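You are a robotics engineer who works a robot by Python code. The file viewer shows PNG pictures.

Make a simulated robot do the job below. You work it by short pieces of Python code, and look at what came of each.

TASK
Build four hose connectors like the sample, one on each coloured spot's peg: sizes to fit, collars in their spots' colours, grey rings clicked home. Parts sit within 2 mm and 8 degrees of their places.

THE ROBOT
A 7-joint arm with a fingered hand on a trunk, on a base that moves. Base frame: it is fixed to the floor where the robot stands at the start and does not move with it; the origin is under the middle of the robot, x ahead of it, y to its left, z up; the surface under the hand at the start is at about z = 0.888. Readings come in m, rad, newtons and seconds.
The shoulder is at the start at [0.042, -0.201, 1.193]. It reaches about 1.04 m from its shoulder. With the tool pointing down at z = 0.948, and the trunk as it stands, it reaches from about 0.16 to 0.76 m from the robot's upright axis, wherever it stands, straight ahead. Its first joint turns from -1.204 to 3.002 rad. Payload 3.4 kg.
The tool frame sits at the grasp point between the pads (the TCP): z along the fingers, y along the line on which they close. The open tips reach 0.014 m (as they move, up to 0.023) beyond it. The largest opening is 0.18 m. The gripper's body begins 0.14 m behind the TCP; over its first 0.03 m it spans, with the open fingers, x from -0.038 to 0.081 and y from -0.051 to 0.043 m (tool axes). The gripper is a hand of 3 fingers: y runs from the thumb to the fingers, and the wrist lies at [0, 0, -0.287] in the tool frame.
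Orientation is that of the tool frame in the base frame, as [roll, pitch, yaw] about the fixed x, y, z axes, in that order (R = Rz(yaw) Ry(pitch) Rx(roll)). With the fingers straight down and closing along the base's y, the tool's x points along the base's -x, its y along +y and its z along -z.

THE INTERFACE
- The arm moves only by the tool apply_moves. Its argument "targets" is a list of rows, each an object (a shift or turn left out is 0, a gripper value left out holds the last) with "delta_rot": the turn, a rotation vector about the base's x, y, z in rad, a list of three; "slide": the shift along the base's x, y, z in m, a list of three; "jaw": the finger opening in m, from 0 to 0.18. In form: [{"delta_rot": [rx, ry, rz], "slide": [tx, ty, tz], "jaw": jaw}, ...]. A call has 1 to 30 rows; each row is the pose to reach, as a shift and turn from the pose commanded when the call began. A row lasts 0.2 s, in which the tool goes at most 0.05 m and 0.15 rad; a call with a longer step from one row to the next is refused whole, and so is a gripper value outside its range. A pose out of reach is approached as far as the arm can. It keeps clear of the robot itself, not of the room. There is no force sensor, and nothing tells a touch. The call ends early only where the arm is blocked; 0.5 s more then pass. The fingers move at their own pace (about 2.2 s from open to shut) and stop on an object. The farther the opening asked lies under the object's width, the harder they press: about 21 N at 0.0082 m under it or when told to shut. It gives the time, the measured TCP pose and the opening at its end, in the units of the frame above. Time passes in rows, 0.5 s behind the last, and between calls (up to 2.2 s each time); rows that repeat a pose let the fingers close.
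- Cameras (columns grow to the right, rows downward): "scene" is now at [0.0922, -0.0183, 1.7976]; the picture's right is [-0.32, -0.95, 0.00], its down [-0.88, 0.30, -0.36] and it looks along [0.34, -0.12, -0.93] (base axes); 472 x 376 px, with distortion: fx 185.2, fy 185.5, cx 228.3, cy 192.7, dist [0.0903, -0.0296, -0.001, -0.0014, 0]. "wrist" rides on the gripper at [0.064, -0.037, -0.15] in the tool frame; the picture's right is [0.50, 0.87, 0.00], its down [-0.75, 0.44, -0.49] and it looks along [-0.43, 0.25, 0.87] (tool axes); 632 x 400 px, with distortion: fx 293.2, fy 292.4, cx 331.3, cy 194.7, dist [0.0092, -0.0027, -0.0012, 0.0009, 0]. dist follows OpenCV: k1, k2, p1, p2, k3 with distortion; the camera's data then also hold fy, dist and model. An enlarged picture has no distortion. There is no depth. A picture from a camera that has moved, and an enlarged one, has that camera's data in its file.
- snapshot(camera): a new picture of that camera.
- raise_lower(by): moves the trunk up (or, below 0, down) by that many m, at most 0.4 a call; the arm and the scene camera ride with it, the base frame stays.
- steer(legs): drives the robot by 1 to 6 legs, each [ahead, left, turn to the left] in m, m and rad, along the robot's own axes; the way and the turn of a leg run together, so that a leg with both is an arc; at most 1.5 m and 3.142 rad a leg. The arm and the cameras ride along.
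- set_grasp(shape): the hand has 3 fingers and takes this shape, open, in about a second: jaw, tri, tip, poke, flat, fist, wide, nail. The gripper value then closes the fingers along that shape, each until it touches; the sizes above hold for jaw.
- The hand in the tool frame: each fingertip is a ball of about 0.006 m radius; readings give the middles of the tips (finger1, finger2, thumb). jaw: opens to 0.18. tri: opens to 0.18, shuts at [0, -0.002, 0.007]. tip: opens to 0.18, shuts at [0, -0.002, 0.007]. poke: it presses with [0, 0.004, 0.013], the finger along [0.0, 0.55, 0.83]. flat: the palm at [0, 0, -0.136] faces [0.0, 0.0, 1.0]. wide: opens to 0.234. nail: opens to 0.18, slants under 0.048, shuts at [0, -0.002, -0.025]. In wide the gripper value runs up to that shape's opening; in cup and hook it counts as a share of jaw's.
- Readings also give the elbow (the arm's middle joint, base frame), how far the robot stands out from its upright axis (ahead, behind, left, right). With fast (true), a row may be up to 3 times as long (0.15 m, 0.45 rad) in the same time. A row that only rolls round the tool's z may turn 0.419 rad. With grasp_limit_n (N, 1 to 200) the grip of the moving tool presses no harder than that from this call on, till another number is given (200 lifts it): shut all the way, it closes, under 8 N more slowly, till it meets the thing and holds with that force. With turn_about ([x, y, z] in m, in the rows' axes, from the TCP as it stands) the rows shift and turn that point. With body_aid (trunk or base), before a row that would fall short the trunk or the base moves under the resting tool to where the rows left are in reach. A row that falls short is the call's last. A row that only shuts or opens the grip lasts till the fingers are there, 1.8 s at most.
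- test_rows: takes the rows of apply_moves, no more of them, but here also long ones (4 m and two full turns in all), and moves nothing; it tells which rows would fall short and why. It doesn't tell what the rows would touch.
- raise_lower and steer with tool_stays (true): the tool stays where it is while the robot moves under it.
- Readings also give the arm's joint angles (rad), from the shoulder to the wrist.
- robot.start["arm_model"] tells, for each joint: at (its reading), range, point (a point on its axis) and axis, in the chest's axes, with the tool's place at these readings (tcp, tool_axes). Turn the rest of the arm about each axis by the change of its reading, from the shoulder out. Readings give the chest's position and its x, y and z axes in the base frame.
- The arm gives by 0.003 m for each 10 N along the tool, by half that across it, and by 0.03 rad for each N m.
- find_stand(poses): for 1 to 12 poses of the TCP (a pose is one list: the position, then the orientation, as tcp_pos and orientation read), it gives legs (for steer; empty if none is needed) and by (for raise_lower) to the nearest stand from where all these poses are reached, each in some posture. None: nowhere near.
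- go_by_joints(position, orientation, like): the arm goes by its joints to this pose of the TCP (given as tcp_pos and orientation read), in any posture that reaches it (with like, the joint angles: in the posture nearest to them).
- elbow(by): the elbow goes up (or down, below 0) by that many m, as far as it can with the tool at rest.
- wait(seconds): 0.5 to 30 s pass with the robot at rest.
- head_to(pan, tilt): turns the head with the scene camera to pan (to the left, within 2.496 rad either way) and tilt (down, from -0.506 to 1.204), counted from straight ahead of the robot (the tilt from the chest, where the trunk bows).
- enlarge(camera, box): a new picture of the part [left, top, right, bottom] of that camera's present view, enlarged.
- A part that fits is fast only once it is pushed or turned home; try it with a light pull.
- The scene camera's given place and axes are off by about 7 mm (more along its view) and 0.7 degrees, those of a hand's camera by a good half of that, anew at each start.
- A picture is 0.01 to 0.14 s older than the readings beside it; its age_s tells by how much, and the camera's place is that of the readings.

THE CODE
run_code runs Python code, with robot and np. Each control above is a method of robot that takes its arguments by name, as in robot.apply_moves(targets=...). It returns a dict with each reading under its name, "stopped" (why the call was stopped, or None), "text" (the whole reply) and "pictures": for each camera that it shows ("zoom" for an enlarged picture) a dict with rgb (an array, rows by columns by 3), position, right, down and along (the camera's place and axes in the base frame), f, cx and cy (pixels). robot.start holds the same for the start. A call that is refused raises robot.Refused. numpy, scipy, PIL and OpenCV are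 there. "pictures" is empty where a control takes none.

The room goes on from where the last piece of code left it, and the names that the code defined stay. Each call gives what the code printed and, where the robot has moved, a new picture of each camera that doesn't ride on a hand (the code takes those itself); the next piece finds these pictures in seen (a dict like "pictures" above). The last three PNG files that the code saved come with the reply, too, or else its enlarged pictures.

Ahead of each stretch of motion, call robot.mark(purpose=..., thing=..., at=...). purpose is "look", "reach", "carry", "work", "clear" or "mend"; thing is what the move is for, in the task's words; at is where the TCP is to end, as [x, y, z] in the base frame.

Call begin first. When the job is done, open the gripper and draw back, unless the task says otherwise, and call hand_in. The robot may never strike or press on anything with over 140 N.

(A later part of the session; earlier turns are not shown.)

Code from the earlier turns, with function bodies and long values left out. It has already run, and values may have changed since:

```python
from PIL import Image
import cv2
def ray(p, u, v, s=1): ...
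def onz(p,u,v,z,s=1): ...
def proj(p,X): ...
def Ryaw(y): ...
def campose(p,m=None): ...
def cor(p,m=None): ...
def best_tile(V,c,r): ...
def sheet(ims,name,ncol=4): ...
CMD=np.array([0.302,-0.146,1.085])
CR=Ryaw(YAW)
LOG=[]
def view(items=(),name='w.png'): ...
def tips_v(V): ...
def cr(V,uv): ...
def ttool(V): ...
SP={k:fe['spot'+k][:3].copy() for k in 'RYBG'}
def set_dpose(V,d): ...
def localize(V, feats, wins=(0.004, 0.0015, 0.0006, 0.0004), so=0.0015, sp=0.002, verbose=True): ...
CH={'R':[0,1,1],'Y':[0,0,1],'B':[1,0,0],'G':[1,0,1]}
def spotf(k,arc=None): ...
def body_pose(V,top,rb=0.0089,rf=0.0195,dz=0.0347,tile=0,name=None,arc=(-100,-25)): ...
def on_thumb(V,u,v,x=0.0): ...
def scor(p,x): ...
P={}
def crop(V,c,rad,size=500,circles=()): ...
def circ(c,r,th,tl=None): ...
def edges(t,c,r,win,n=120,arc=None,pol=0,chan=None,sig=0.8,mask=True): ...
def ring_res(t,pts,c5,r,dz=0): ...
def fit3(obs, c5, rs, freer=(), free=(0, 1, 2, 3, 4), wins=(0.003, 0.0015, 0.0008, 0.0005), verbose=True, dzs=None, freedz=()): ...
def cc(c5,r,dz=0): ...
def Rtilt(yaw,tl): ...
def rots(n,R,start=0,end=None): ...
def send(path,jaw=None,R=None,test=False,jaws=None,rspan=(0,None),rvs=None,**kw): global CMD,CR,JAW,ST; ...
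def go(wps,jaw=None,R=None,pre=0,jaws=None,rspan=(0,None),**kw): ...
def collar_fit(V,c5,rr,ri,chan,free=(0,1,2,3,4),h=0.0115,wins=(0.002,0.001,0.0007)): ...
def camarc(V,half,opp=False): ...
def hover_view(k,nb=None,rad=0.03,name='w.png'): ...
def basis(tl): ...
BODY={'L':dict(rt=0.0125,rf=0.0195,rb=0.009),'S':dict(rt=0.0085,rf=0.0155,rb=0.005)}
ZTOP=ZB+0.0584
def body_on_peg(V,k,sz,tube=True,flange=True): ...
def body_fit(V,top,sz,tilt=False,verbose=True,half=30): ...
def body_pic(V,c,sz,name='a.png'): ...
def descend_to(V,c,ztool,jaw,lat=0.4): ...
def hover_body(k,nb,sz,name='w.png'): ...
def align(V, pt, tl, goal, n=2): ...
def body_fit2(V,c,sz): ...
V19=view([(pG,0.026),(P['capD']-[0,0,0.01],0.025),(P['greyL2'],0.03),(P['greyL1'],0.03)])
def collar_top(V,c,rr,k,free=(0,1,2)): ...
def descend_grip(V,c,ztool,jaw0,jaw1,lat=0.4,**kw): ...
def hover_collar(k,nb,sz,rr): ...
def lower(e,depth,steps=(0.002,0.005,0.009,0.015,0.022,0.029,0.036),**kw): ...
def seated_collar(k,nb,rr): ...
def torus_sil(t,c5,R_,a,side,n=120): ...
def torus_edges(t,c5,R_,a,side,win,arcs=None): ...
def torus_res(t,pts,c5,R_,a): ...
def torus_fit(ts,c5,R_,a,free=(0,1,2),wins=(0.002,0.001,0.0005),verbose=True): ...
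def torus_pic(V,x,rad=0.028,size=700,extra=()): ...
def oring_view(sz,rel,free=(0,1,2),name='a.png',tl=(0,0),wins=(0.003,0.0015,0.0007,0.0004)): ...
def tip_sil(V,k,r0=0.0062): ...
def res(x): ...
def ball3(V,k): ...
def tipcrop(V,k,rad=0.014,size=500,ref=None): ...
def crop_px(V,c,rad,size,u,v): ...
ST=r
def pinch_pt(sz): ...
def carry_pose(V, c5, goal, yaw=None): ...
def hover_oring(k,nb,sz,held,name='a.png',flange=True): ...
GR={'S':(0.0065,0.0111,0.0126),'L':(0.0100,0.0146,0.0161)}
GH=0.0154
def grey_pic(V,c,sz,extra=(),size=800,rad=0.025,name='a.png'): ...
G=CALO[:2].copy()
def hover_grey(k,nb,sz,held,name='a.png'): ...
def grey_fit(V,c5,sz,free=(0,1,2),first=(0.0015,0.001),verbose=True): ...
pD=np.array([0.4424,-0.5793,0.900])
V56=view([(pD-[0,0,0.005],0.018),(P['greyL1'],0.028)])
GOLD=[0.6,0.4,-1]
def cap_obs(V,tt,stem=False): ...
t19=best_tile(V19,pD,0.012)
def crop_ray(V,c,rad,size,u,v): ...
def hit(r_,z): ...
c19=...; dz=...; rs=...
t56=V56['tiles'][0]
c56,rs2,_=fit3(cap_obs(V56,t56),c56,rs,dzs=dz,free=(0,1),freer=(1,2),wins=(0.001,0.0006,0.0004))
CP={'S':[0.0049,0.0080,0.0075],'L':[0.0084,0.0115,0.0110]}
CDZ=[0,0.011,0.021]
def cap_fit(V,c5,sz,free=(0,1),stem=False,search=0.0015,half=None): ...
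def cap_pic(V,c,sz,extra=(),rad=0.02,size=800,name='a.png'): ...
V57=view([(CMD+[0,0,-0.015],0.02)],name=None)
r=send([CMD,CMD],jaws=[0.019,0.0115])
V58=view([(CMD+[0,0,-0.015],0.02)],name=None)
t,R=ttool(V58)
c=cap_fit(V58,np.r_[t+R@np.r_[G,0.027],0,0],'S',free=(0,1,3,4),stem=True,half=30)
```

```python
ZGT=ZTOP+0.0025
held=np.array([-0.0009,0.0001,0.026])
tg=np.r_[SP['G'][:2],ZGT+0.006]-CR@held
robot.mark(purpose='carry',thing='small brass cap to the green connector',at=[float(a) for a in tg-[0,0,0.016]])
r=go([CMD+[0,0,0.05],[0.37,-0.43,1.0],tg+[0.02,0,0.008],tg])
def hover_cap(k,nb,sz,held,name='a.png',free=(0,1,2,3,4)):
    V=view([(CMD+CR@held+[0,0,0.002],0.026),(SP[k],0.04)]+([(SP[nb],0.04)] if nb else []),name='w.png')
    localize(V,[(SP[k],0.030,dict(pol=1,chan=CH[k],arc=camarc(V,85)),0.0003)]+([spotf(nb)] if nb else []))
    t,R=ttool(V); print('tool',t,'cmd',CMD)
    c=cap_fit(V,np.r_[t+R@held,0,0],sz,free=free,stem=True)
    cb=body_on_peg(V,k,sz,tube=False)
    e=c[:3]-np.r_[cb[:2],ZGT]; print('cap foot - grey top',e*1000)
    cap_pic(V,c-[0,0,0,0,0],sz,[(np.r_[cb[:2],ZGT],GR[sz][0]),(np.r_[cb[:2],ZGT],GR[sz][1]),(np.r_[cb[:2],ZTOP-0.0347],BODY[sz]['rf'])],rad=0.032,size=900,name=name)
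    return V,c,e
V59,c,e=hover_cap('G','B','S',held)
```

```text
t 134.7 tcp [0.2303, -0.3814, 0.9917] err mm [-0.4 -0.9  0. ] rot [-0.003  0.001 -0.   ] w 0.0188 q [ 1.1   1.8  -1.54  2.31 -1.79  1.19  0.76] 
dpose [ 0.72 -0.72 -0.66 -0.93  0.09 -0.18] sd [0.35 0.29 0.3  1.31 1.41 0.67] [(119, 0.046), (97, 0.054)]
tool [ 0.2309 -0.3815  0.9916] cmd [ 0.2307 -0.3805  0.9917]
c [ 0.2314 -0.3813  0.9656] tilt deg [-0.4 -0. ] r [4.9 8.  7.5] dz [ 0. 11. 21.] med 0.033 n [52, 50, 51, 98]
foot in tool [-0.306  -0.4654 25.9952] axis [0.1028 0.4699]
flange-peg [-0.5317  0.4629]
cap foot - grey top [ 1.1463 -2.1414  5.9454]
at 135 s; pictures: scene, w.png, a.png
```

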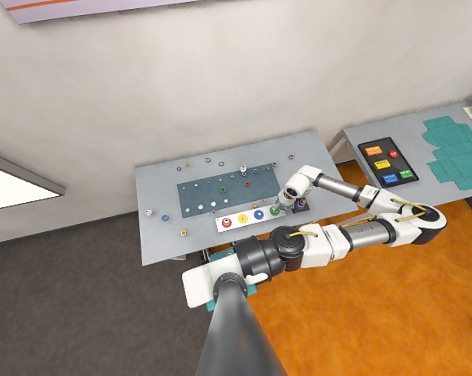

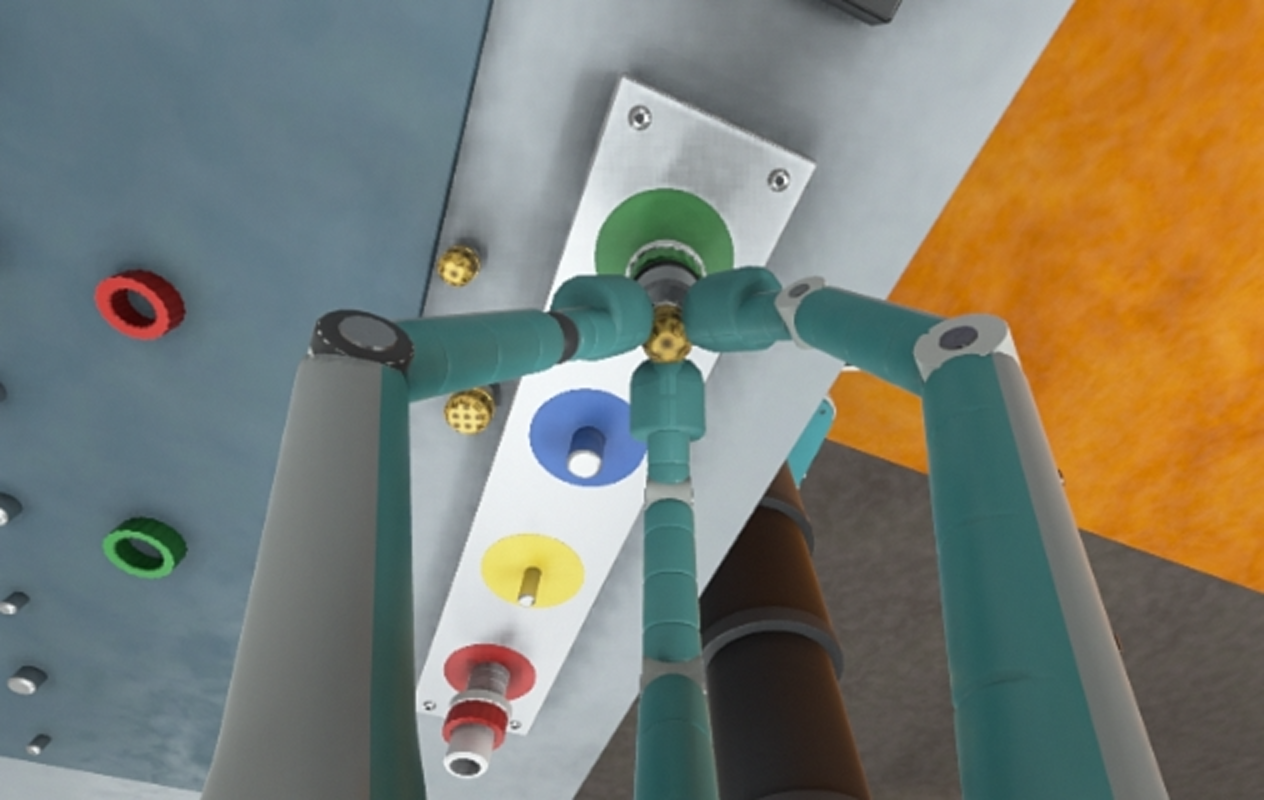

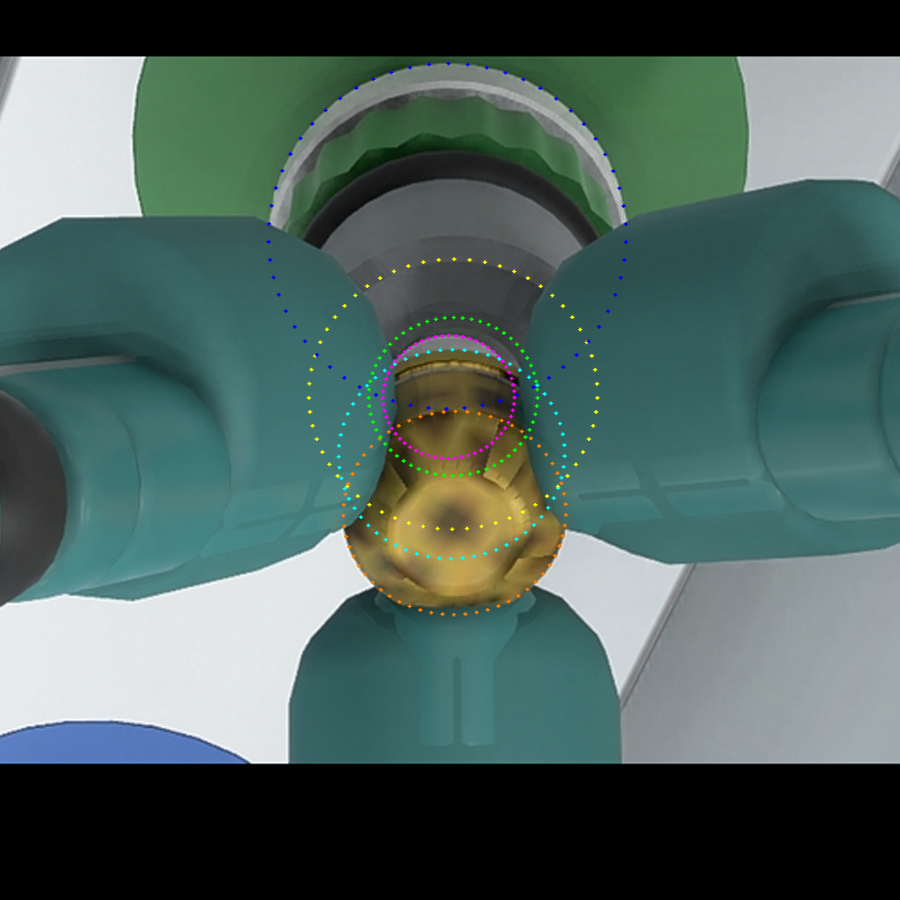

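```python
V=V59; t,R=ttool(V)
for fr in [(0,1),(0,1,2)]:
    c=cap_fit(V,np.r_[t+R@held,0,0],'S',free=fr,stem=False)
tt=V['tiles'][0]
cg,_,_=fit3([(tt,0,0,dict(arc=camarc(V,45))),(tt,0,1,dict(arc=camarc(V,45)))],np.r_[SP['G'][:2]+[-0.0005,0.0005],ZGT,0,0],[0.0126],dzs=[-0.0015,-GH],free=(0,1),wins=(0.001,0.0006,0.0004))
print((cg[:2]-SP['G'][:2])*1000)
im=crop(V,c[:3]+[0,0,0.003],0.016,900)
im2=np.clip((im.astype(float)-40)*2.2,0,255).astype(np.uint8)
im3=crop(V,c[:3]+[0,0,0.003],0.016,900,[cc(c,CP['S'][i],CDZ[i]) for i in range(3)]+[(np.r_[cg[:2],ZGT],0.0065),(np.r_[cg[:2],ZGT],0.0111),(np.r_[cg[:2],ZGT-0.0015],0.0126),(np.r_[cg[:2],ZTOP],0.0055)])
sheet([im2,im3],'a.png',2)
```

```text
c [ 0.2313 -0.3813  0.9656] tilt deg [0. 0.] r [4.9 8.  7.5] dz [ 0. 11. 21.] med 0.03 n [52, 50, 50]
foot in tool [-0.2834 -0.3221 25.9996] axis [0.0076 0.0658]
c [ 0.2312 -0.3812  0.9655] tilt deg [0. 0.] r [4.9 8.  7.5] dz [ 0. 11. 21.] med 0.031 n [52, 50, 50]
foot in tool [-0.3331 -0.2948 26.1385] axis [0.0076 0.0658]
c [ 0.2301 -0.379   0.9597] tilt deg [0. 0.] r [12.6] dz [ -1.5 -15.4] med 0.039 n [95, 120]
[-0.6557  0.563 ]
at 135 s; pictures: a.png
```

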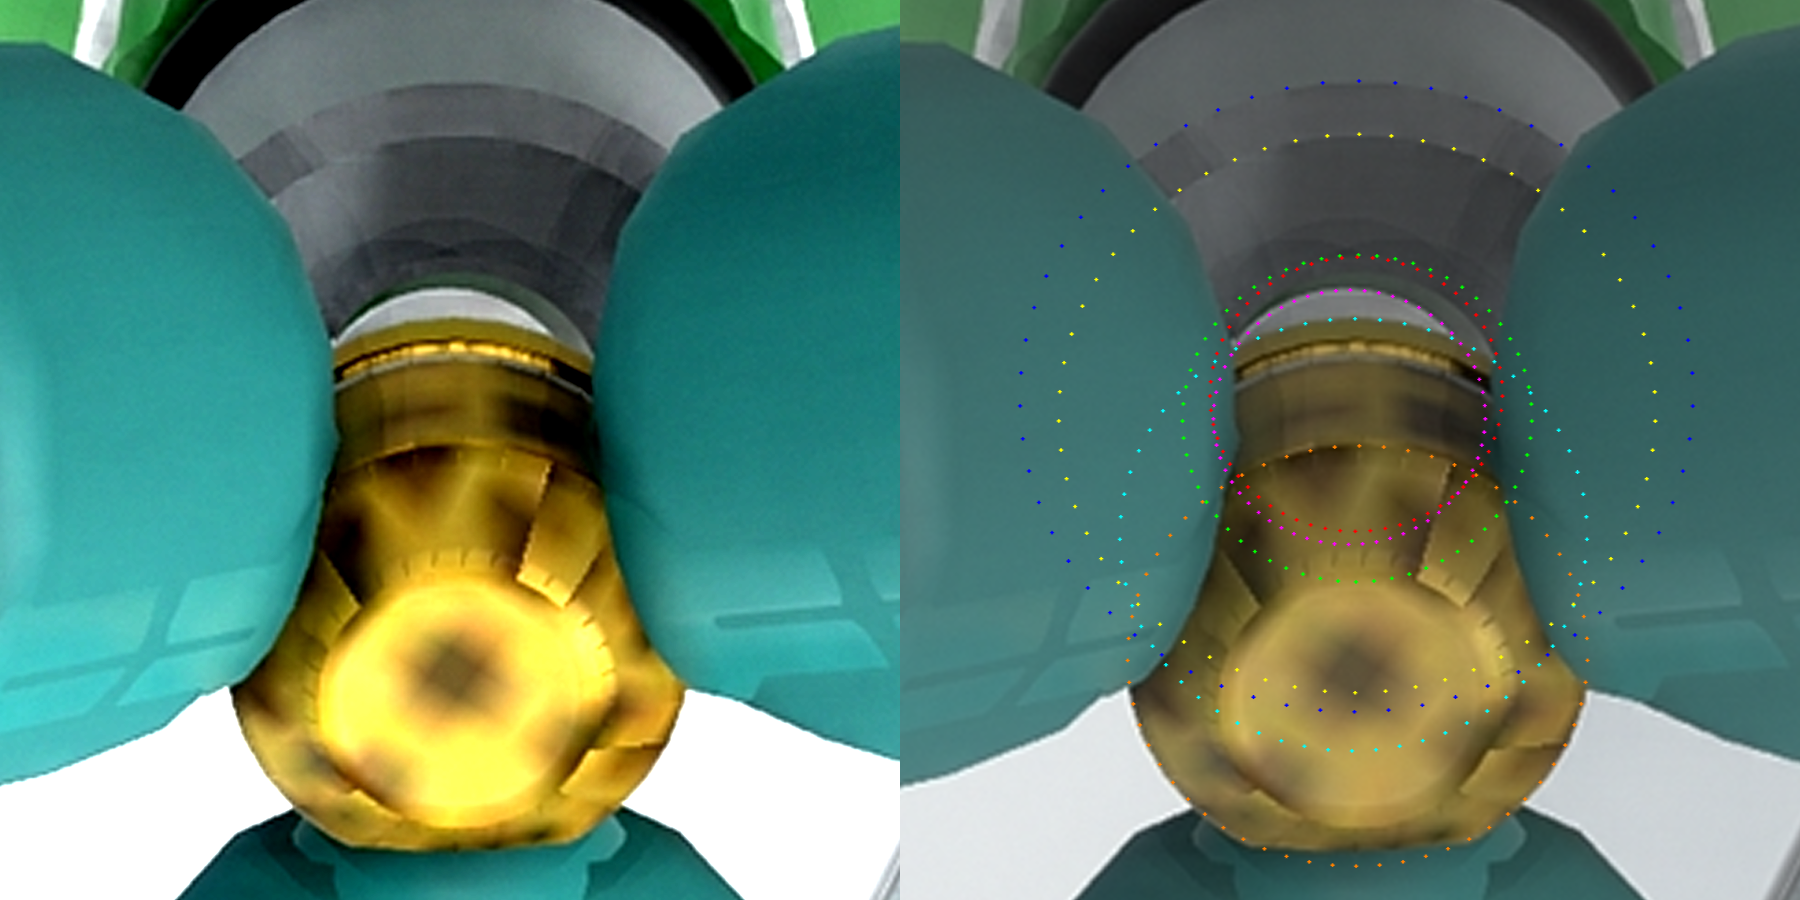

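```python
e=c[:3]-cg[:3]
r=send([CMD+[-e[0]*0.8,-e[1]*0.8,-0.0015],CMD+[-e[0],-e[1],-0.0035]])
def grey_seated_c(V,k,sz,c0=None):
    tt=V['tiles'][0]; c0=np.r_[SP[k][:2],ZGT,0,0] if c0 is None else c0
    cg,_,_=fit3([(tt,0,0,dict(arc=camarc(V,45))),(tt,0,1,dict(arc=camarc(V,45)))],c0,[GR[sz][2]],dzs=[-0.0015,-GH],free=(0,1),wins=(0.001,0.0006,0.0004),verbose=False)
    print('grey-peg',(cg[:2]-SP[k][:2])*1000); return cg
V60,c,e=hover_cap('G','B','S',np.array([-0.0003,-0.0003,0.026]),free=(0,1,2))
cg=grey_seated_c(V60,'G','S',cg); print((c[:3]-cg[:3])*1000)
```

```text
t 135.4 tcp [0.2307, -0.379, 0.9886] err mm [ 1.1 -0.7  0.4] rot [-0.001  0.003  0.004] w 0.0188 q [ 1.09  1.79 -1.54  2.31 -1.8   1.18  0.78] 
dpose [ 0.75 -2.55 -0.36 -0.87  0.24  0.27] sd [0.34 0.29 0.3  1.32 1.42 0.67] [(116, 0.046), (97, 0.055)]
tool [ 0.2303 -0.379   0.9882] cmd [ 0.2296 -0.3783  0.9882]
c [ 0.2306 -0.3789  0.9623] tilt deg [0. 0.] r [4.9 8.  7.5] dz [ 0. 11. 21.] med 0.036 n [52, 51, 48, 97]
foot in tool [-0.2618 -0.3162 25.9214] axis [0.0142 0.0722]
flange-peg [-0.5587  0.4881]
cap foot - grey top [0.3576 0.2732 2.6038]
grey-peg [-0.7161  0.5907]
[0.5149 0.1706 2.6038]
at 135 s; pictures: scene, w.png, a.png
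```

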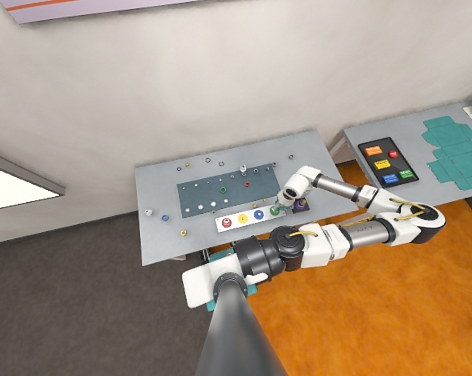

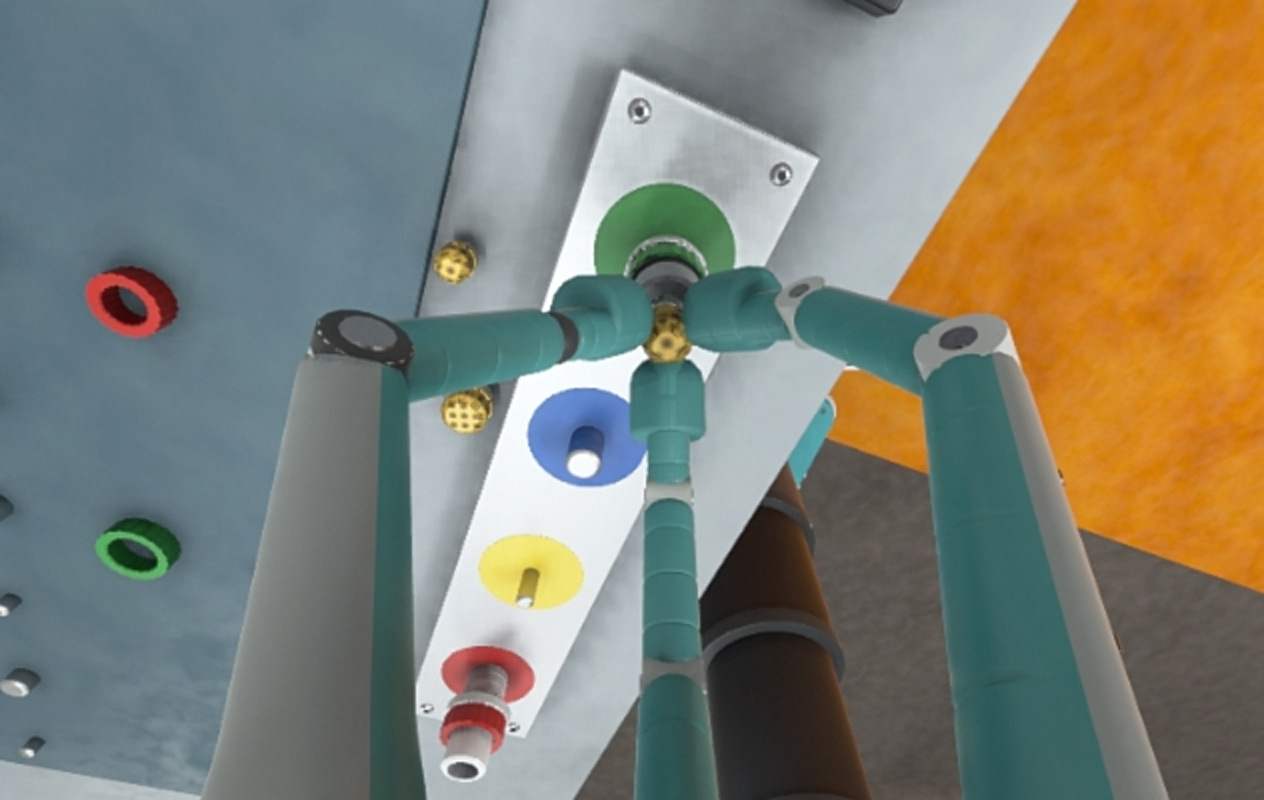

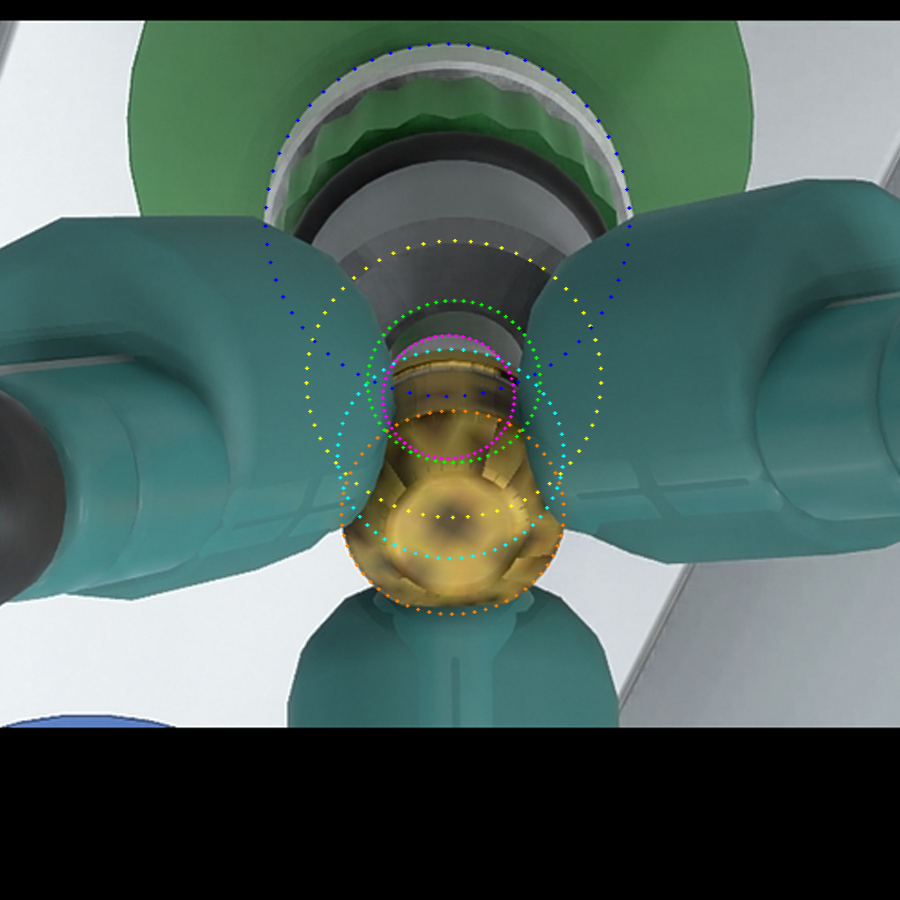

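```python
r=lower(np.array([0.0004,0.00015,0]),0.0128,steps=(0.002,0.005,0.008))
V61,c,e=hover_cap('G','B','S',np.array([-0.0003,-0.0003,0.026]),free=(0,1,2))
cg=grey_seated_c(V61,'G','S',cg); print((c[:3]-cg[:3])*1000)
```

```text
t 136.7 tcp [0.2303, -0.3789, 0.9766] err mm [ 1.1 -0.4  1.2] rot [-0.001  0.003  0.004] w 0.0188 q [ 1.08  1.78 -1.56  2.3  -1.83  1.16  0.79] 
dpose [ 3.09 -2.34 -0.96 -1.2  -0.27 -0.14] sd [0.32 0.27 0.29 1.29 1.4  0.66] [(118, 0.047), (99, 0.053)]
tool [ 0.2302 -0.3791  0.9755] cmd [ 0.2292 -0.3785  0.9754]
c [ 0.2308 -0.3792  0.9497] tilt deg [0. 0.] r [4.9 8.  7.5] dz [ 0. 11. 21.] med 0.043 n [51, 46, 48, 21]
foot in tool [-0.0762 -0.6699 25.8006] axis [0.0013 0.142 ]
flange-peg [-0.3258  0.3882]
cap foot - grey top [ 0.3789  0.0474 -9.9779]
grey-peg [-0.232   0.3683]
[ 0.2851  0.0673 -9.9779]
at 137 s; pictures: scene, w.png, a.png
```

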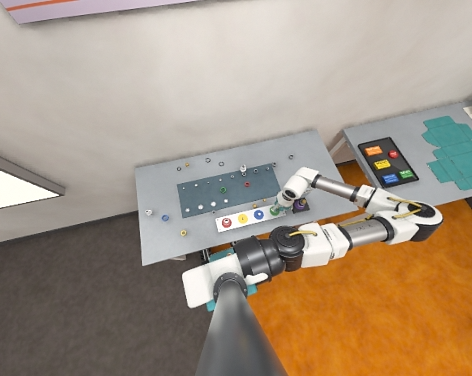

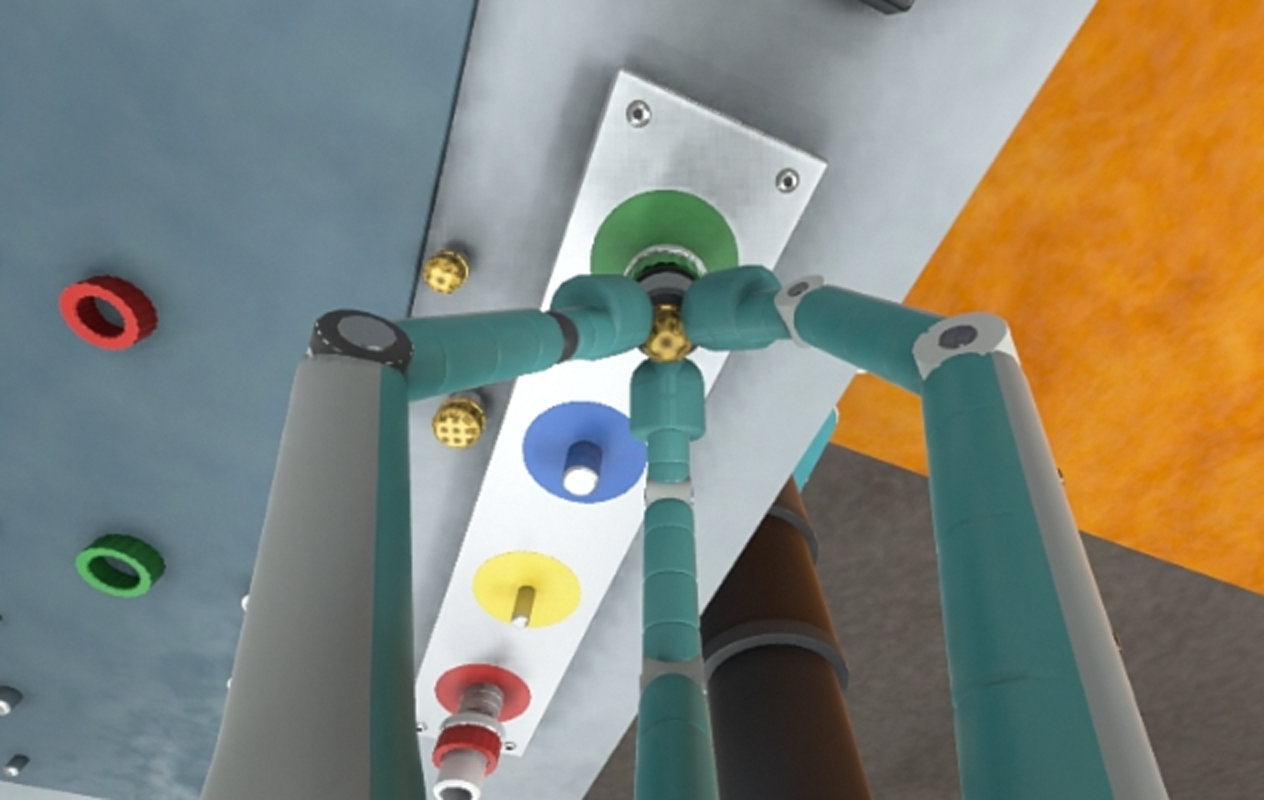

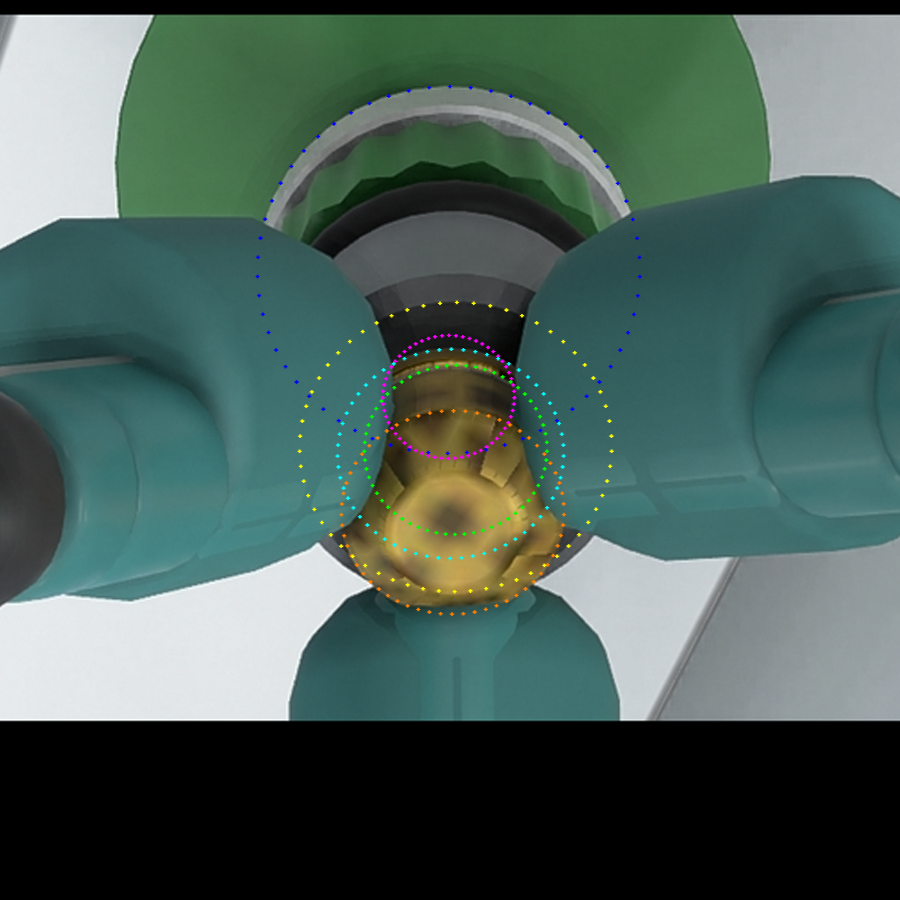

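```python
print(len(LOG)); print(LOG[-1])
print([k for k in ST.keys()])
print(ST['text'])
Vs=sorted([k for k in globals() if k.startswith('V') and k[1:].isdigit()],key=lambda s:int(s[1:]))
for k in Vs:
    v=globals()[k]
    try: print(k,np.round(v['cmd'],4),{a:v['st'][a] for a in v['st'] if a in('w','width','time_s','t')})
    except Exception as ex: print(k,'?',ex)
```

```text
66
(array([ 0.2292, -0.3785,  0.9754]), {'stopped': None, 'time_s': 136.7, 'tcp_pos': [0.2303, -0.3789, 0.9766], 'orientation': [3.139, -0.002, -1.778], 'width': 0.0188, 'shape': 'jaw', 'fingertips': [[0.01, 0.0053, 0.0035], [-0.0078, 0.0051, 0.0048], [0.001, -0.0122, 0.0049]], 'joint angles': [1.077, 1.775, -1.56, 2.3, -1.829, 1.155, 0.789], 'elbow': [-0.0229, -0.5857, 1.4124], "joints allow a turn about the tool's z of": [2.094, -3.665], 'trunk travel left (down, up)': [-0.5, 0.042], 'robot x, y, heading': [0.0011, 0.0015, -0.002], 'stands out': [0.322, 0.259, 0.24, 0.655], 'chest position': [0.0015, 0.0004, 1.392], 'chest axes': [[1.0, 0.0, -0.002], [0.0, 1.0, 0.0001], [0.002, -0.0001, 1.0]], 'head pan, tilt': [-0.33, 1.201]})
['stopped', 'text', 'time_s', 'tcp_pos', 'orientation', 'width', 'shape', 'fingertips', 'joint angles', 'elbow', "joints allow a turn about the tool's z of", 'trunk travel left (down, up)', 'robot x, y, heading', 'stands out', 'chest position', 'chest axes', 'head pan, tilt', 'pictures']
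time_s: 136.7
tcp_pos: [0.2303, -0.3789, 0.9766]
orientation: [3.139, -0.002, -1.778]
width: 0.0188
shape: jaw
fingertips: [[0.01, 0.0053, 0.0035], [-0.0078, 0.0051, 0.0048], [0.001, -0.0122, 0.0049]]
joint angles: [1.077, 1.775, -1.56, 2.3, -1.829, 1.155, 0.789]
elbow: [-0.0229, -0.5857, 1.4124]
joints allow a turn about the tool's z of: [2.094, -3.665]
trunk travel left (down, up): [-0.5, 0.042]
robot x, y, heading: [0.0011, 0.0015, -0.002]
stands out: [0.322, 0.259, 0.24, 0.655]
chest position: [0.0015, 0.0004, 1.392]
chest axes: [[1.0, 0.0, -0.002], [0.0, 1.0, 0.0001], [0.002, -0.0001, 1.0]]
head pan, tilt: [-0.33, 1.201]
V0 ? 'cmd'
V1 ? 'cmd'
V2 [0.265 0.068 0.985] {'time_s': 10.0, 'width': 0.0544}
V3 [0.2678 0.058  0.9272] {'time_s': 11.6, 'width': 0.0417}
V4 [0.2678 0.056  0.9272] {'time_s': 13.2, 'width': 0.0278}
V5 [ 0.2514 -0.0816  0.975 ] {'time_s': 15.4, 'width': 0.0278}
V6 [ 0.2499 -0.0797  0.97  ] {'time_s': 16.2, 'width': 0.0277}
V7 [ 0.2494 -0.0796  0.9455] {'time_s': 17.6, 'width': 0.0278}
V8 [ 0.5978 -0.2221  0.9497] {'time_s': 22.3, 'width': 0.0476}
V9 [ 0.5815 -0.2229  0.8982] {'time_s': 24.0, 'width': 0.0464}
V10 [ 0.5809 -0.2229  0.8961] {'time_s': 25.3, 'width': 0.0381}
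V11 [ 0.2526 -0.0799  0.978 ] {'time_s': 28.6, 'width': 0.0381}
V12 [ 0.2541 -0.0819  0.968 ] {'time_s': 30.0, 'width': 0.0381}
V13 [ 0.2542 -0.081   0.9433] {'time_s': 31.3, 'width': 0.0381}
V14 [ 0.649 -0.245  0.975] {'time_s': 36.3, 'width': 0.0356}
V15 [ 0.6495 -0.2453  0.9281] {'time_s': 37.8, 'width': 0.0292}
V16 [ 0.2308 -0.3796  0.973 ] {'time_s': 43.5, 'width': 0.0171}
V17 [ 0.2289 -0.3814  0.9692] {'time_s': 44.6, 'width': 0.0164}
V18 [ 0.23   -0.3812  0.9452] {'time_s': 46.2, 'width': 0.0165}
V19 [ 0.388 -0.626  0.935] {'time_s': 51.4, 'width': 0.0398}
V20 [ 0.3878 -0.6268  0.8913] {'time_s': 53.9, 'width': 0.0291}
V21 [ 0.2296 -0.3807  0.978 ] {'time_s': 57.6, 'width': 0.0292}
V22 [ 0.2295 -0.3801  0.9439] {'time_s': 59.6, 'width': 0.0293}
V23 [ 0.6433 -0.171   0.93  ] {'time_s': 68.0, 'width': 0.0447}
V24 [ 0.6431 -0.1699  0.8614] {'time_s': 69.6, 'width': 0.0453}
V25 [ 0.6431 -0.1699  0.8567] {'time_s': 70.3, 'width': 0.0457}
V26 [ 0.6431 -0.1699  0.8595] {'time_s': 71.7, 'width': 0.033}
V27 [ 0.6431 -0.1699  0.8885] {'time_s': 73.2, 'width': 0.0199}
V28 [ 0.6497 -0.1755  0.8627] {'time_s': 75.3, 'width': 0.0413}
V29 [ 0.6497 -0.1755  0.8547] {'time_s': 76.3, 'width': 0.043}
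V30 [ 0.6497 -0.1755  0.8547] {'time_s': 77.4, 'width': 0.0332}
V31 [ 0.6497 -0.1755  0.8618] {'time_s': 78.6, 'width': 0.0385}
V32 [ 0.6497 -0.1755  0.8618] {'time_s': 79.8, 'width': 0.0321}
V33 [ 0.6497 -0.1755  0.8718] {'time_s': 80.9, 'width': 0.0215}
V34 [ 0.6497 -0.1755  0.8718] {'time_s': 80.9, 'width': 0.0215}
V35 [ 0.6507 -0.1745  0.897 ] {'time_s': 87.5, 'width': 0.0412}
V36 [ 0.6507 -0.1745  0.889 ] {'time_s': 88.1, 'width': 0.0419}
V37 [ 0.6507 -0.1745  0.889 ] {'time_s': 88.8, 'width': 0.0397}
V38 [ 0.6507 -0.1745  0.889 ] {'time_s': 88.8, 'width': 0.0397}
V39 [ 0.6507 -0.1745  0.8928] {'time_s': 89.8, 'width': 0.0339}
V40 [ 0.6507 -0.1745  0.8988] {'time_s': 90.9, 'width': 0.0308}
V41 [0.5321 0.1107 0.9385] {'time_s': 94.2, 'width': 0.0413}
V42 [0.5482 0.1086 0.9057] {'time_s': 95.6, 'width': 0.0411}
V43 [0.5478 0.1084 0.9036] {'time_s': 97.5, 'width': 0.0296}
V44 [0.5478 0.1084 0.9196] {'time_s': 98.7, 'width': 0.0306}
V45 [ 0.2421 -0.3839  0.9754] {'time_s': 103.8, 'width': 0.0296}
V46 [ 0.2415 -0.3827  0.9555] {'time_s': 105.5, 'width': 0.0302}
V47 [ 0.2415 -0.3827  0.9555] {'time_s': 106.3, 'width': 0.0413}
V48 [ 0.66  -0.349  0.935] {'time_s': 110.6, 'width': 0.0362}
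V49 [ 0.6588 -0.3498  0.8975] {'time_s': 113.2, 'width': 0.0238}
V50 [ 0.233  -0.3816  0.9795] {'time_s': 117.7, 'width': 0.0227}
V51 [ 0.23   -0.38    0.9764] {'time_s': 118.8, 'width': 0.0222}
V52 [ 0.2299 -0.38    0.9618] {'time_s': 120.1, 'width': 0.0223}
V53 [ 0.2299 -0.38    0.9543] {'time_s': 121.1, 'width': 0.023}
V54 [ 0.2299 -0.38    0.9635] {'time_s': 122.3, 'width': 0.0218}
V55 [ 0.2299 -0.38    0.9598] {'time_s': 124.3, 'width': 0.04}
V56 [ 0.4424 -0.5793  0.94  ] {'time_s': 128.1, 'width': 0.0298}
V57 [ 0.4423 -0.5856  0.9052] {'time_s': 129.4, 'width': 0.0279}
V58 [ 0.4423 -0.5856  0.9052] {'time_s': 131.0, 'width': 0.0183}
V59 [ 0.2307 -0.3805  0.9917] {'time_s': 134.7, 'width': 0.0188}
V60 [ 0.2296 -0.3783  0.9882] {'time_s': 135.4, 'width': 0.0188}
V61 [ 0.2292 -0.3785  0.9754] {'time_s': 136.7, 'width': 0.0188}
at 137 s; pictures: none, as the robot has not moved
```

```python
for c_,s_ in LOG:
    if 66<s_['time_s']<100: print(np.round(c_,4),s_['time_s'],s_['shape'],s_['tcp_pos'],s_['width'],s_['fingertips'])
ims=[]
for k in ['V25','V26','V27','V30','V32','V33']:
    v=globals()[k]
    im=v['tiles'][0]['rgb']; ims.append(cv2.resize(im,(790,500)))
sheet(ims,'a.png',2)
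```

```text
[ 0.6433 -0.171   0.93  ] 68.0 nail [0.6441, -0.1704, 0.9275] 0.0447 [[0.0247, 0.0147, -0.0239], [-0.0251, 0.0141, -0.0244], [-0.0001, -0.0291, -0.0256]]
[ 0.6431 -0.1699  0.8614] 69.6 nail [0.6424, -0.1704, 0.8632] 0.0453 [[0.0247, 0.0147, -0.0239], [-0.0251, 0.0141, -0.0244], [-0.0001, -0.0291, -0.0256]]
[ 0.6431 -0.1699  0.8567] 70.3 nail [0.6424, -0.1717, 0.862] 0.0457 [[0.0251, 0.0152, -0.0251], [-0.0247, 0.0148, -0.0251], [0.0, -0.0283, -0.0259]]
[ 0.6431 -0.1699  0.8595] 71.7 nail [0.6435, -0.1705, 0.8615] 0.033 [[0.0176, 0.0096, -0.0261], [-0.0177, 0.0098, -0.0262], [-0.0004, -0.0229, -0.0253]]
[ 0.6431 -0.1699  0.8885] 73.2 nail [0.6428, -0.1712, 0.8879] 0.0199 [[0.0122, 0.0069, -0.025], [-0.0125, 0.0074, -0.0253], [-0.0003, -0.0169, -0.0259]]
[ 0.6497 -0.1755  0.8627] 75.3 nail [0.6489, -0.1771, 0.8626] 0.0413 [[0.0233, 0.0132, -0.025], [-0.0236, 0.0129, -0.0254], [-0.0003, -0.0273, -0.0255]]
[ 0.6497 -0.1755  0.8547] 76.3 nail [0.6493, -0.1767, 0.861] 0.043 [[0.0242, 0.0139, -0.0246], [-0.0233, 0.014, -0.0259], [-0.0002, -0.0269, -0.0264]]
[ 0.6497 -0.1755  0.8547] 77.4 nail [0.6505, -0.1755, 0.8603] 0.0332 [[0.0187, 0.0103, -0.026], [-0.0182, 0.0095, -0.026], [-0.0004, -0.02, -0.029]]
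[ 0.6497 -0.1755  0.8618] 78.6 nail [0.6502, -0.176, 0.8621] 0.0385 [[0.0223, 0.0113, -0.0251], [-0.0221, 0.0115, -0.0247], [0.0001, -0.0246, -0.0247]]
[ 0.6497 -0.1755  0.8618] 79.8 nail [0.6502, -0.1761, 0.8623] 0.0321 [[0.0192, 0.0106, -0.0251], [-0.0193, 0.0106, -0.0251], [-0.0002, -0.0214, -0.0252]]
[ 0.6497 -0.1755  0.8718] 80.9 nail [0.6494, -0.1752, 0.8721] 0.0215 [[0.0143, 0.0079, -0.0245], [-0.0153, 0.0094, -0.025], [0.0004, -0.0178, -0.0246]]
[ 0.6507 -0.1745  0.925 ] 82.7 nail [0.6504, -0.1736, 0.9251] 0.0303 [[0.0187, 0.0105, -0.0246], [-0.019, 0.0106, -0.0246], [0.0005, -0.0219, -0.0246]]
[ 0.6507 -0.1745  0.925 ] 86.2 jaw [0.6504, -0.1737, 0.9251] 0.0412 [[0.0231, 0.0126, 0.0072], [-0.0223, 0.0129, 0.0072], [-0.0001, -0.0271, 0.007]]
[ 0.6507 -0.1745  0.897 ] 87.5 jaw [0.652, -0.1757, 0.8977] 0.0412 [[0.0231, 0.0126, 0.0072], [-0.0223, 0.0129, 0.0072], [-0.0001, -0.0271, 0.007]]
[ 0.6507 -0.1745  0.889 ] 88.1 jaw [0.6519, -0.1738, 0.8941] 0.0419 [[0.0231, 0.0126, 0.0072], [-0.0222, 0.0131, 0.0066], [-0.0001, -0.0271, 0.007]]
[ 0.6507 -0.1745  0.889 ] 88.8 jaw [0.6521, -0.1734, 0.894] 0.0397 [[0.0223, 0.0119, 0.0076], [-0.0199, 0.0124, 0.0075], [-0.0003, -0.0262, 0.0072]]
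[ 0.6507 -0.1745  0.8928] 89.8 jaw [0.6522, -0.1735, 0.894] 0.0339 [[0.0173, 0.0098, 0.0067], [-0.0181, 0.0095, 0.0068], [-0.0008, -0.023, 0.007]]
[ 0.6507 -0.1745  0.8988] 90.9 jaw [0.6509, -0.174, 0.8996] 0.0308 [[0.0183, 0.0098, 0.0069], [-0.0181, 0.0095, 0.0068], [-0.0002, -0.0224, 0.0067]]
[0.5321 0.1107 0.9385] 94.2 jaw [0.531, 0.1113, 0.9391] 0.0413 [[0.0232, 0.0121, 0.0073], [-0.0236, 0.0131, 0.0076], [0.0001, -0.0274, 0.0068]]
[0.5482 0.1086 0.9057] 95.6 jaw [0.5479, 0.1091, 0.9071] 0.0411 [[0.0232, 0.0121, 0.0073], [-0.0236, 0.0131, 0.0076], [0.0001, -0.0274, 0.0068]]
[0.5478 0.1084 0.9036] 97.5 jaw [0.5483, 0.1073, 0.9075] 0.0296 [[0.0194, 0.0102, 0.0068], [-0.0193, 0.0101, 0.0072], [-0.0001, -0.0224, 0.0082]]
[0.5478 0.1084 0.9196] 98.7 jaw [0.5458, 0.108, 0.9201] 0.0306 [[0.019, 0.0104, 0.0064], [-0.0193, 0.0101, 0.0072], [-0.0001, -0.0224, 0.0082]]
at 137 s; pictures: a.png
```

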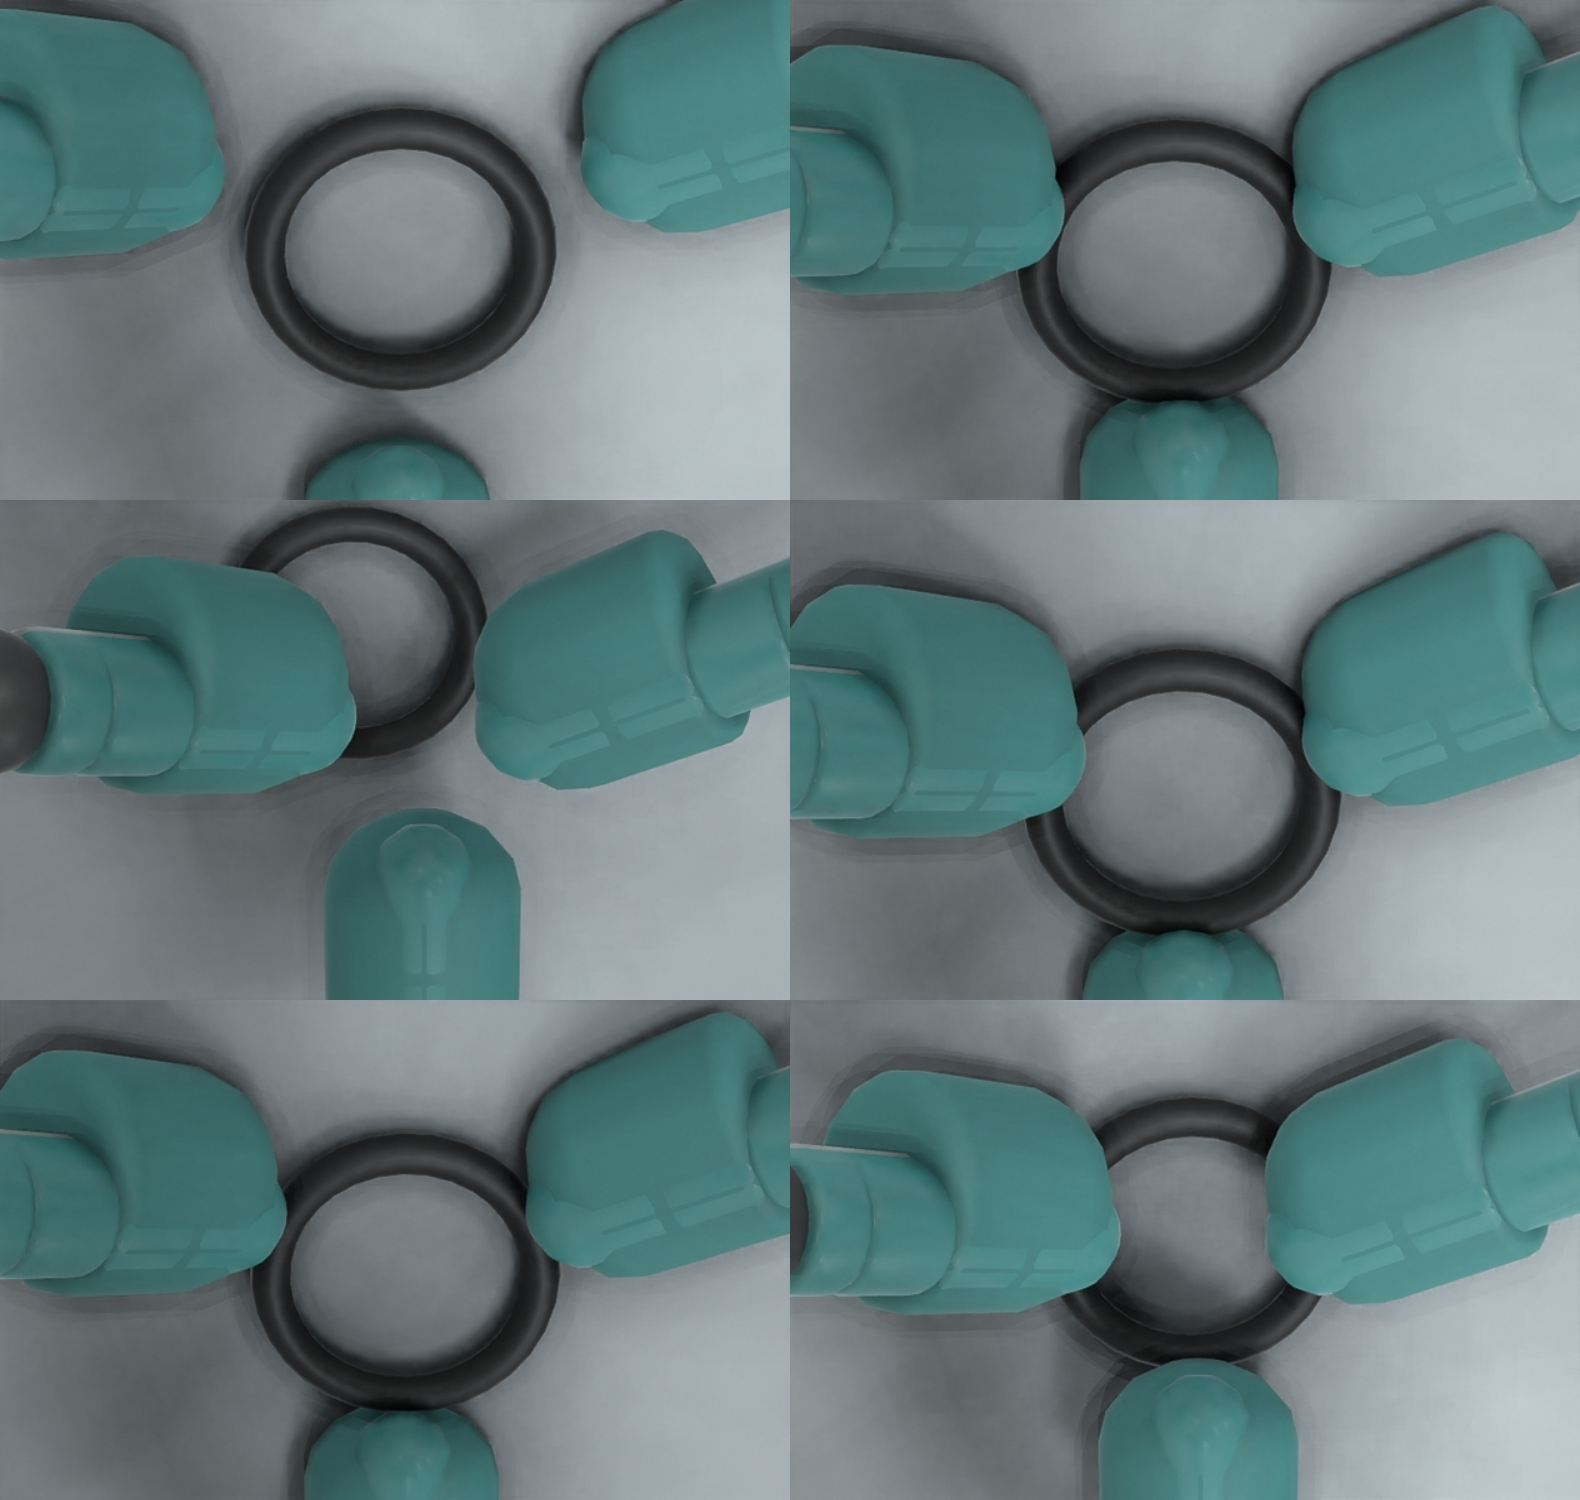

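```python
s=robot.snapshot(camera='scene')['pictures']['scene']
z=robot.enlarge(camera='scene',box=[120,200,300,343])['pictures']['zoom']
Image.fromarray(cv2.resize(z['rgb'],None,fx=2.5,fy=2.5,interpolation=cv2.INTER_CUBIC)).save('a.png')
Z1=z
for j in robot.start['arm_model']['joints'] if 'joints' in robot.start['arm_model'] else robot.start['arm_model']: print(j)
```

```text
at
range
point
axis
slides
tcp
tool_axes
at 137 s; pictures: a.png
```

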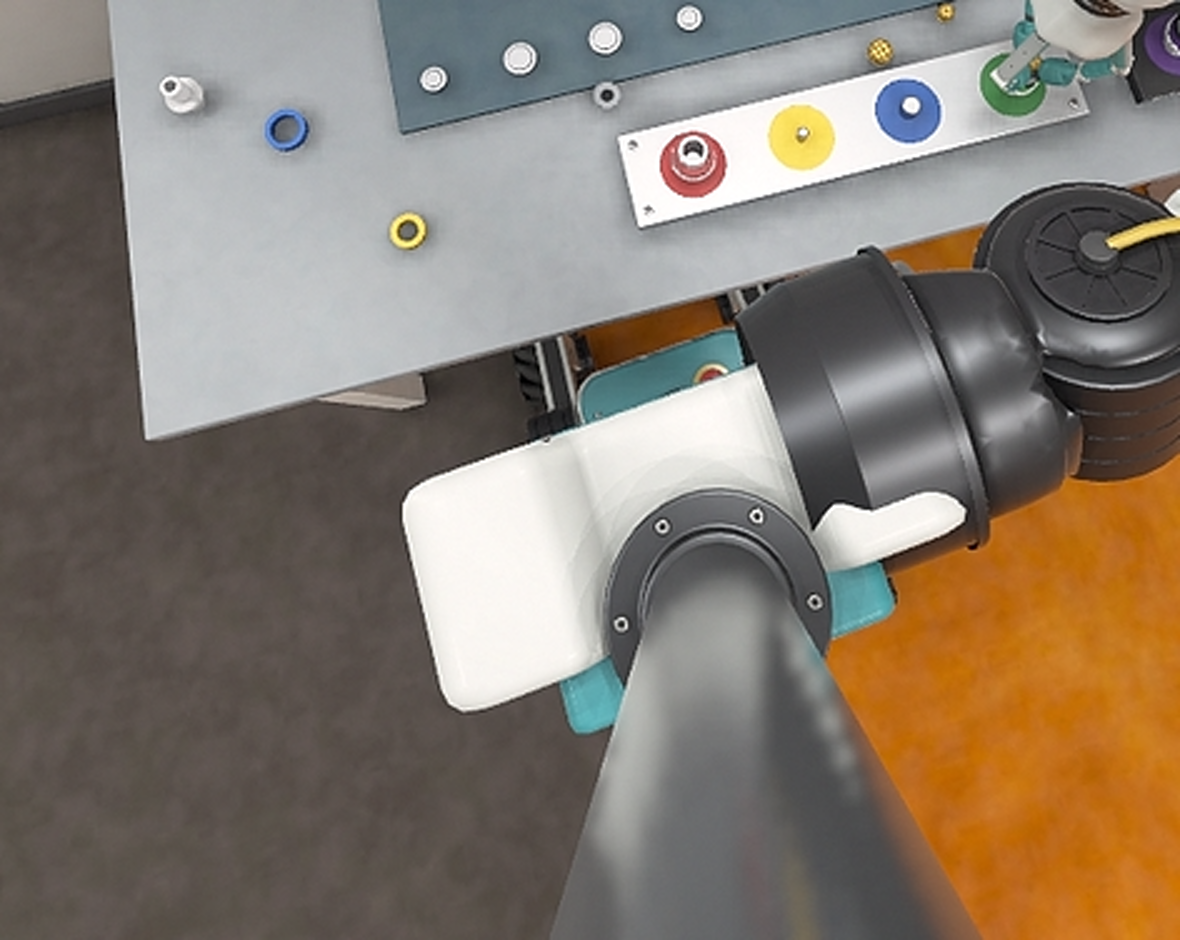

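```python
print(Z1['rgb'].shape,Z1['position'])
for nm,(u,v),z in [('leg foot near-right',(425,405),0),('leg foot near-left',(404,411),0),('leg foot far-right',(422,374),0),('corner',(146,440),0.878),('edge',(540,338),0.878),('wheel out',(513,352),0.08),('wheel out2',(522,400),0.08),('teal fl',(580,385),0.3),('teal bl',(575,733),0.3),('plate nl',(401,132),0.878),('left edge',(110,0),0.878)]:
    print(nm,onz(Z1,u,v,z,2.5))
print(robot.start['text'][:1500] if 'text' in robot.start else robot.start.keys())
print(robot.start['arm_model']['range'])
print(robot.start.get('stands out'))
```

```text
(376, 472, 3) [ 0.0283 -0.0191  1.9945]
leg foot near-right [0.2201 0.3643 0.    ]
leg foot near-left [0.2221 0.3965 0.    ]
leg foot far-right [0.2651 0.3576 0.    ]
corner [0.1846 0.4242 0.878 ]
edge [0.1566 0.088  0.878 ]
wheel out [0.2422 0.2078 0.08  ]
wheel out2 [0.1734 0.2135 0.08  ]
teal fl [0.1501 0.1107 0.3   ]
teal bl [-0.2214  0.2289  0.3   ]
plate nl [0.3725 0.1582 0.878 ]
left edge [0.5876 0.3904 0.878 ]
time_s: 0.0
tcp_pos: [0.3469, -0.3872, 1.1529]
orientation: [-3.14, 0.0, -3.141]
width: 0.18
shape: jaw
fingertips: [[0.0828, 0.0486, 0.0065], [-0.0827, 0.0476, 0.0071], [0.0005, -0.0951, 0.0074]]
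joint angles: [0.353, 2.297, -0.145, 1.937, -0.852, 1.501, 1.751]
elbow: [0.0019, -0.4888, 1.4439]
trunk travel left (down, up): [-0.3, 0.242]
robot x, y, heading: [0.0011, 0.0015, -0.002]
stands out: [0.439, 0.259, 0.24, 0.57]
chest position: [0.0232, 0.0003, 1.1943]
chest axes: [[0.9973, 0.0, -0.0735], [0.0, 1.0, -0.0004], [0.0735, 0.0004, 0.9973]]
head pan, tilt: [-0.33, 1.201]
[[-1.15192, 2.96706], [-0.40143, 2.56563], [-2.56563, 2.56563], [0.03491, 2.51327], [-2.86234, 2.86234], [-2.00713, 2.00713], [-3.00197, 3.00197]]
[0.439, 0.259, 0.24, 0.57]
at 137 s; pictures: none, as the robot has not moved
```

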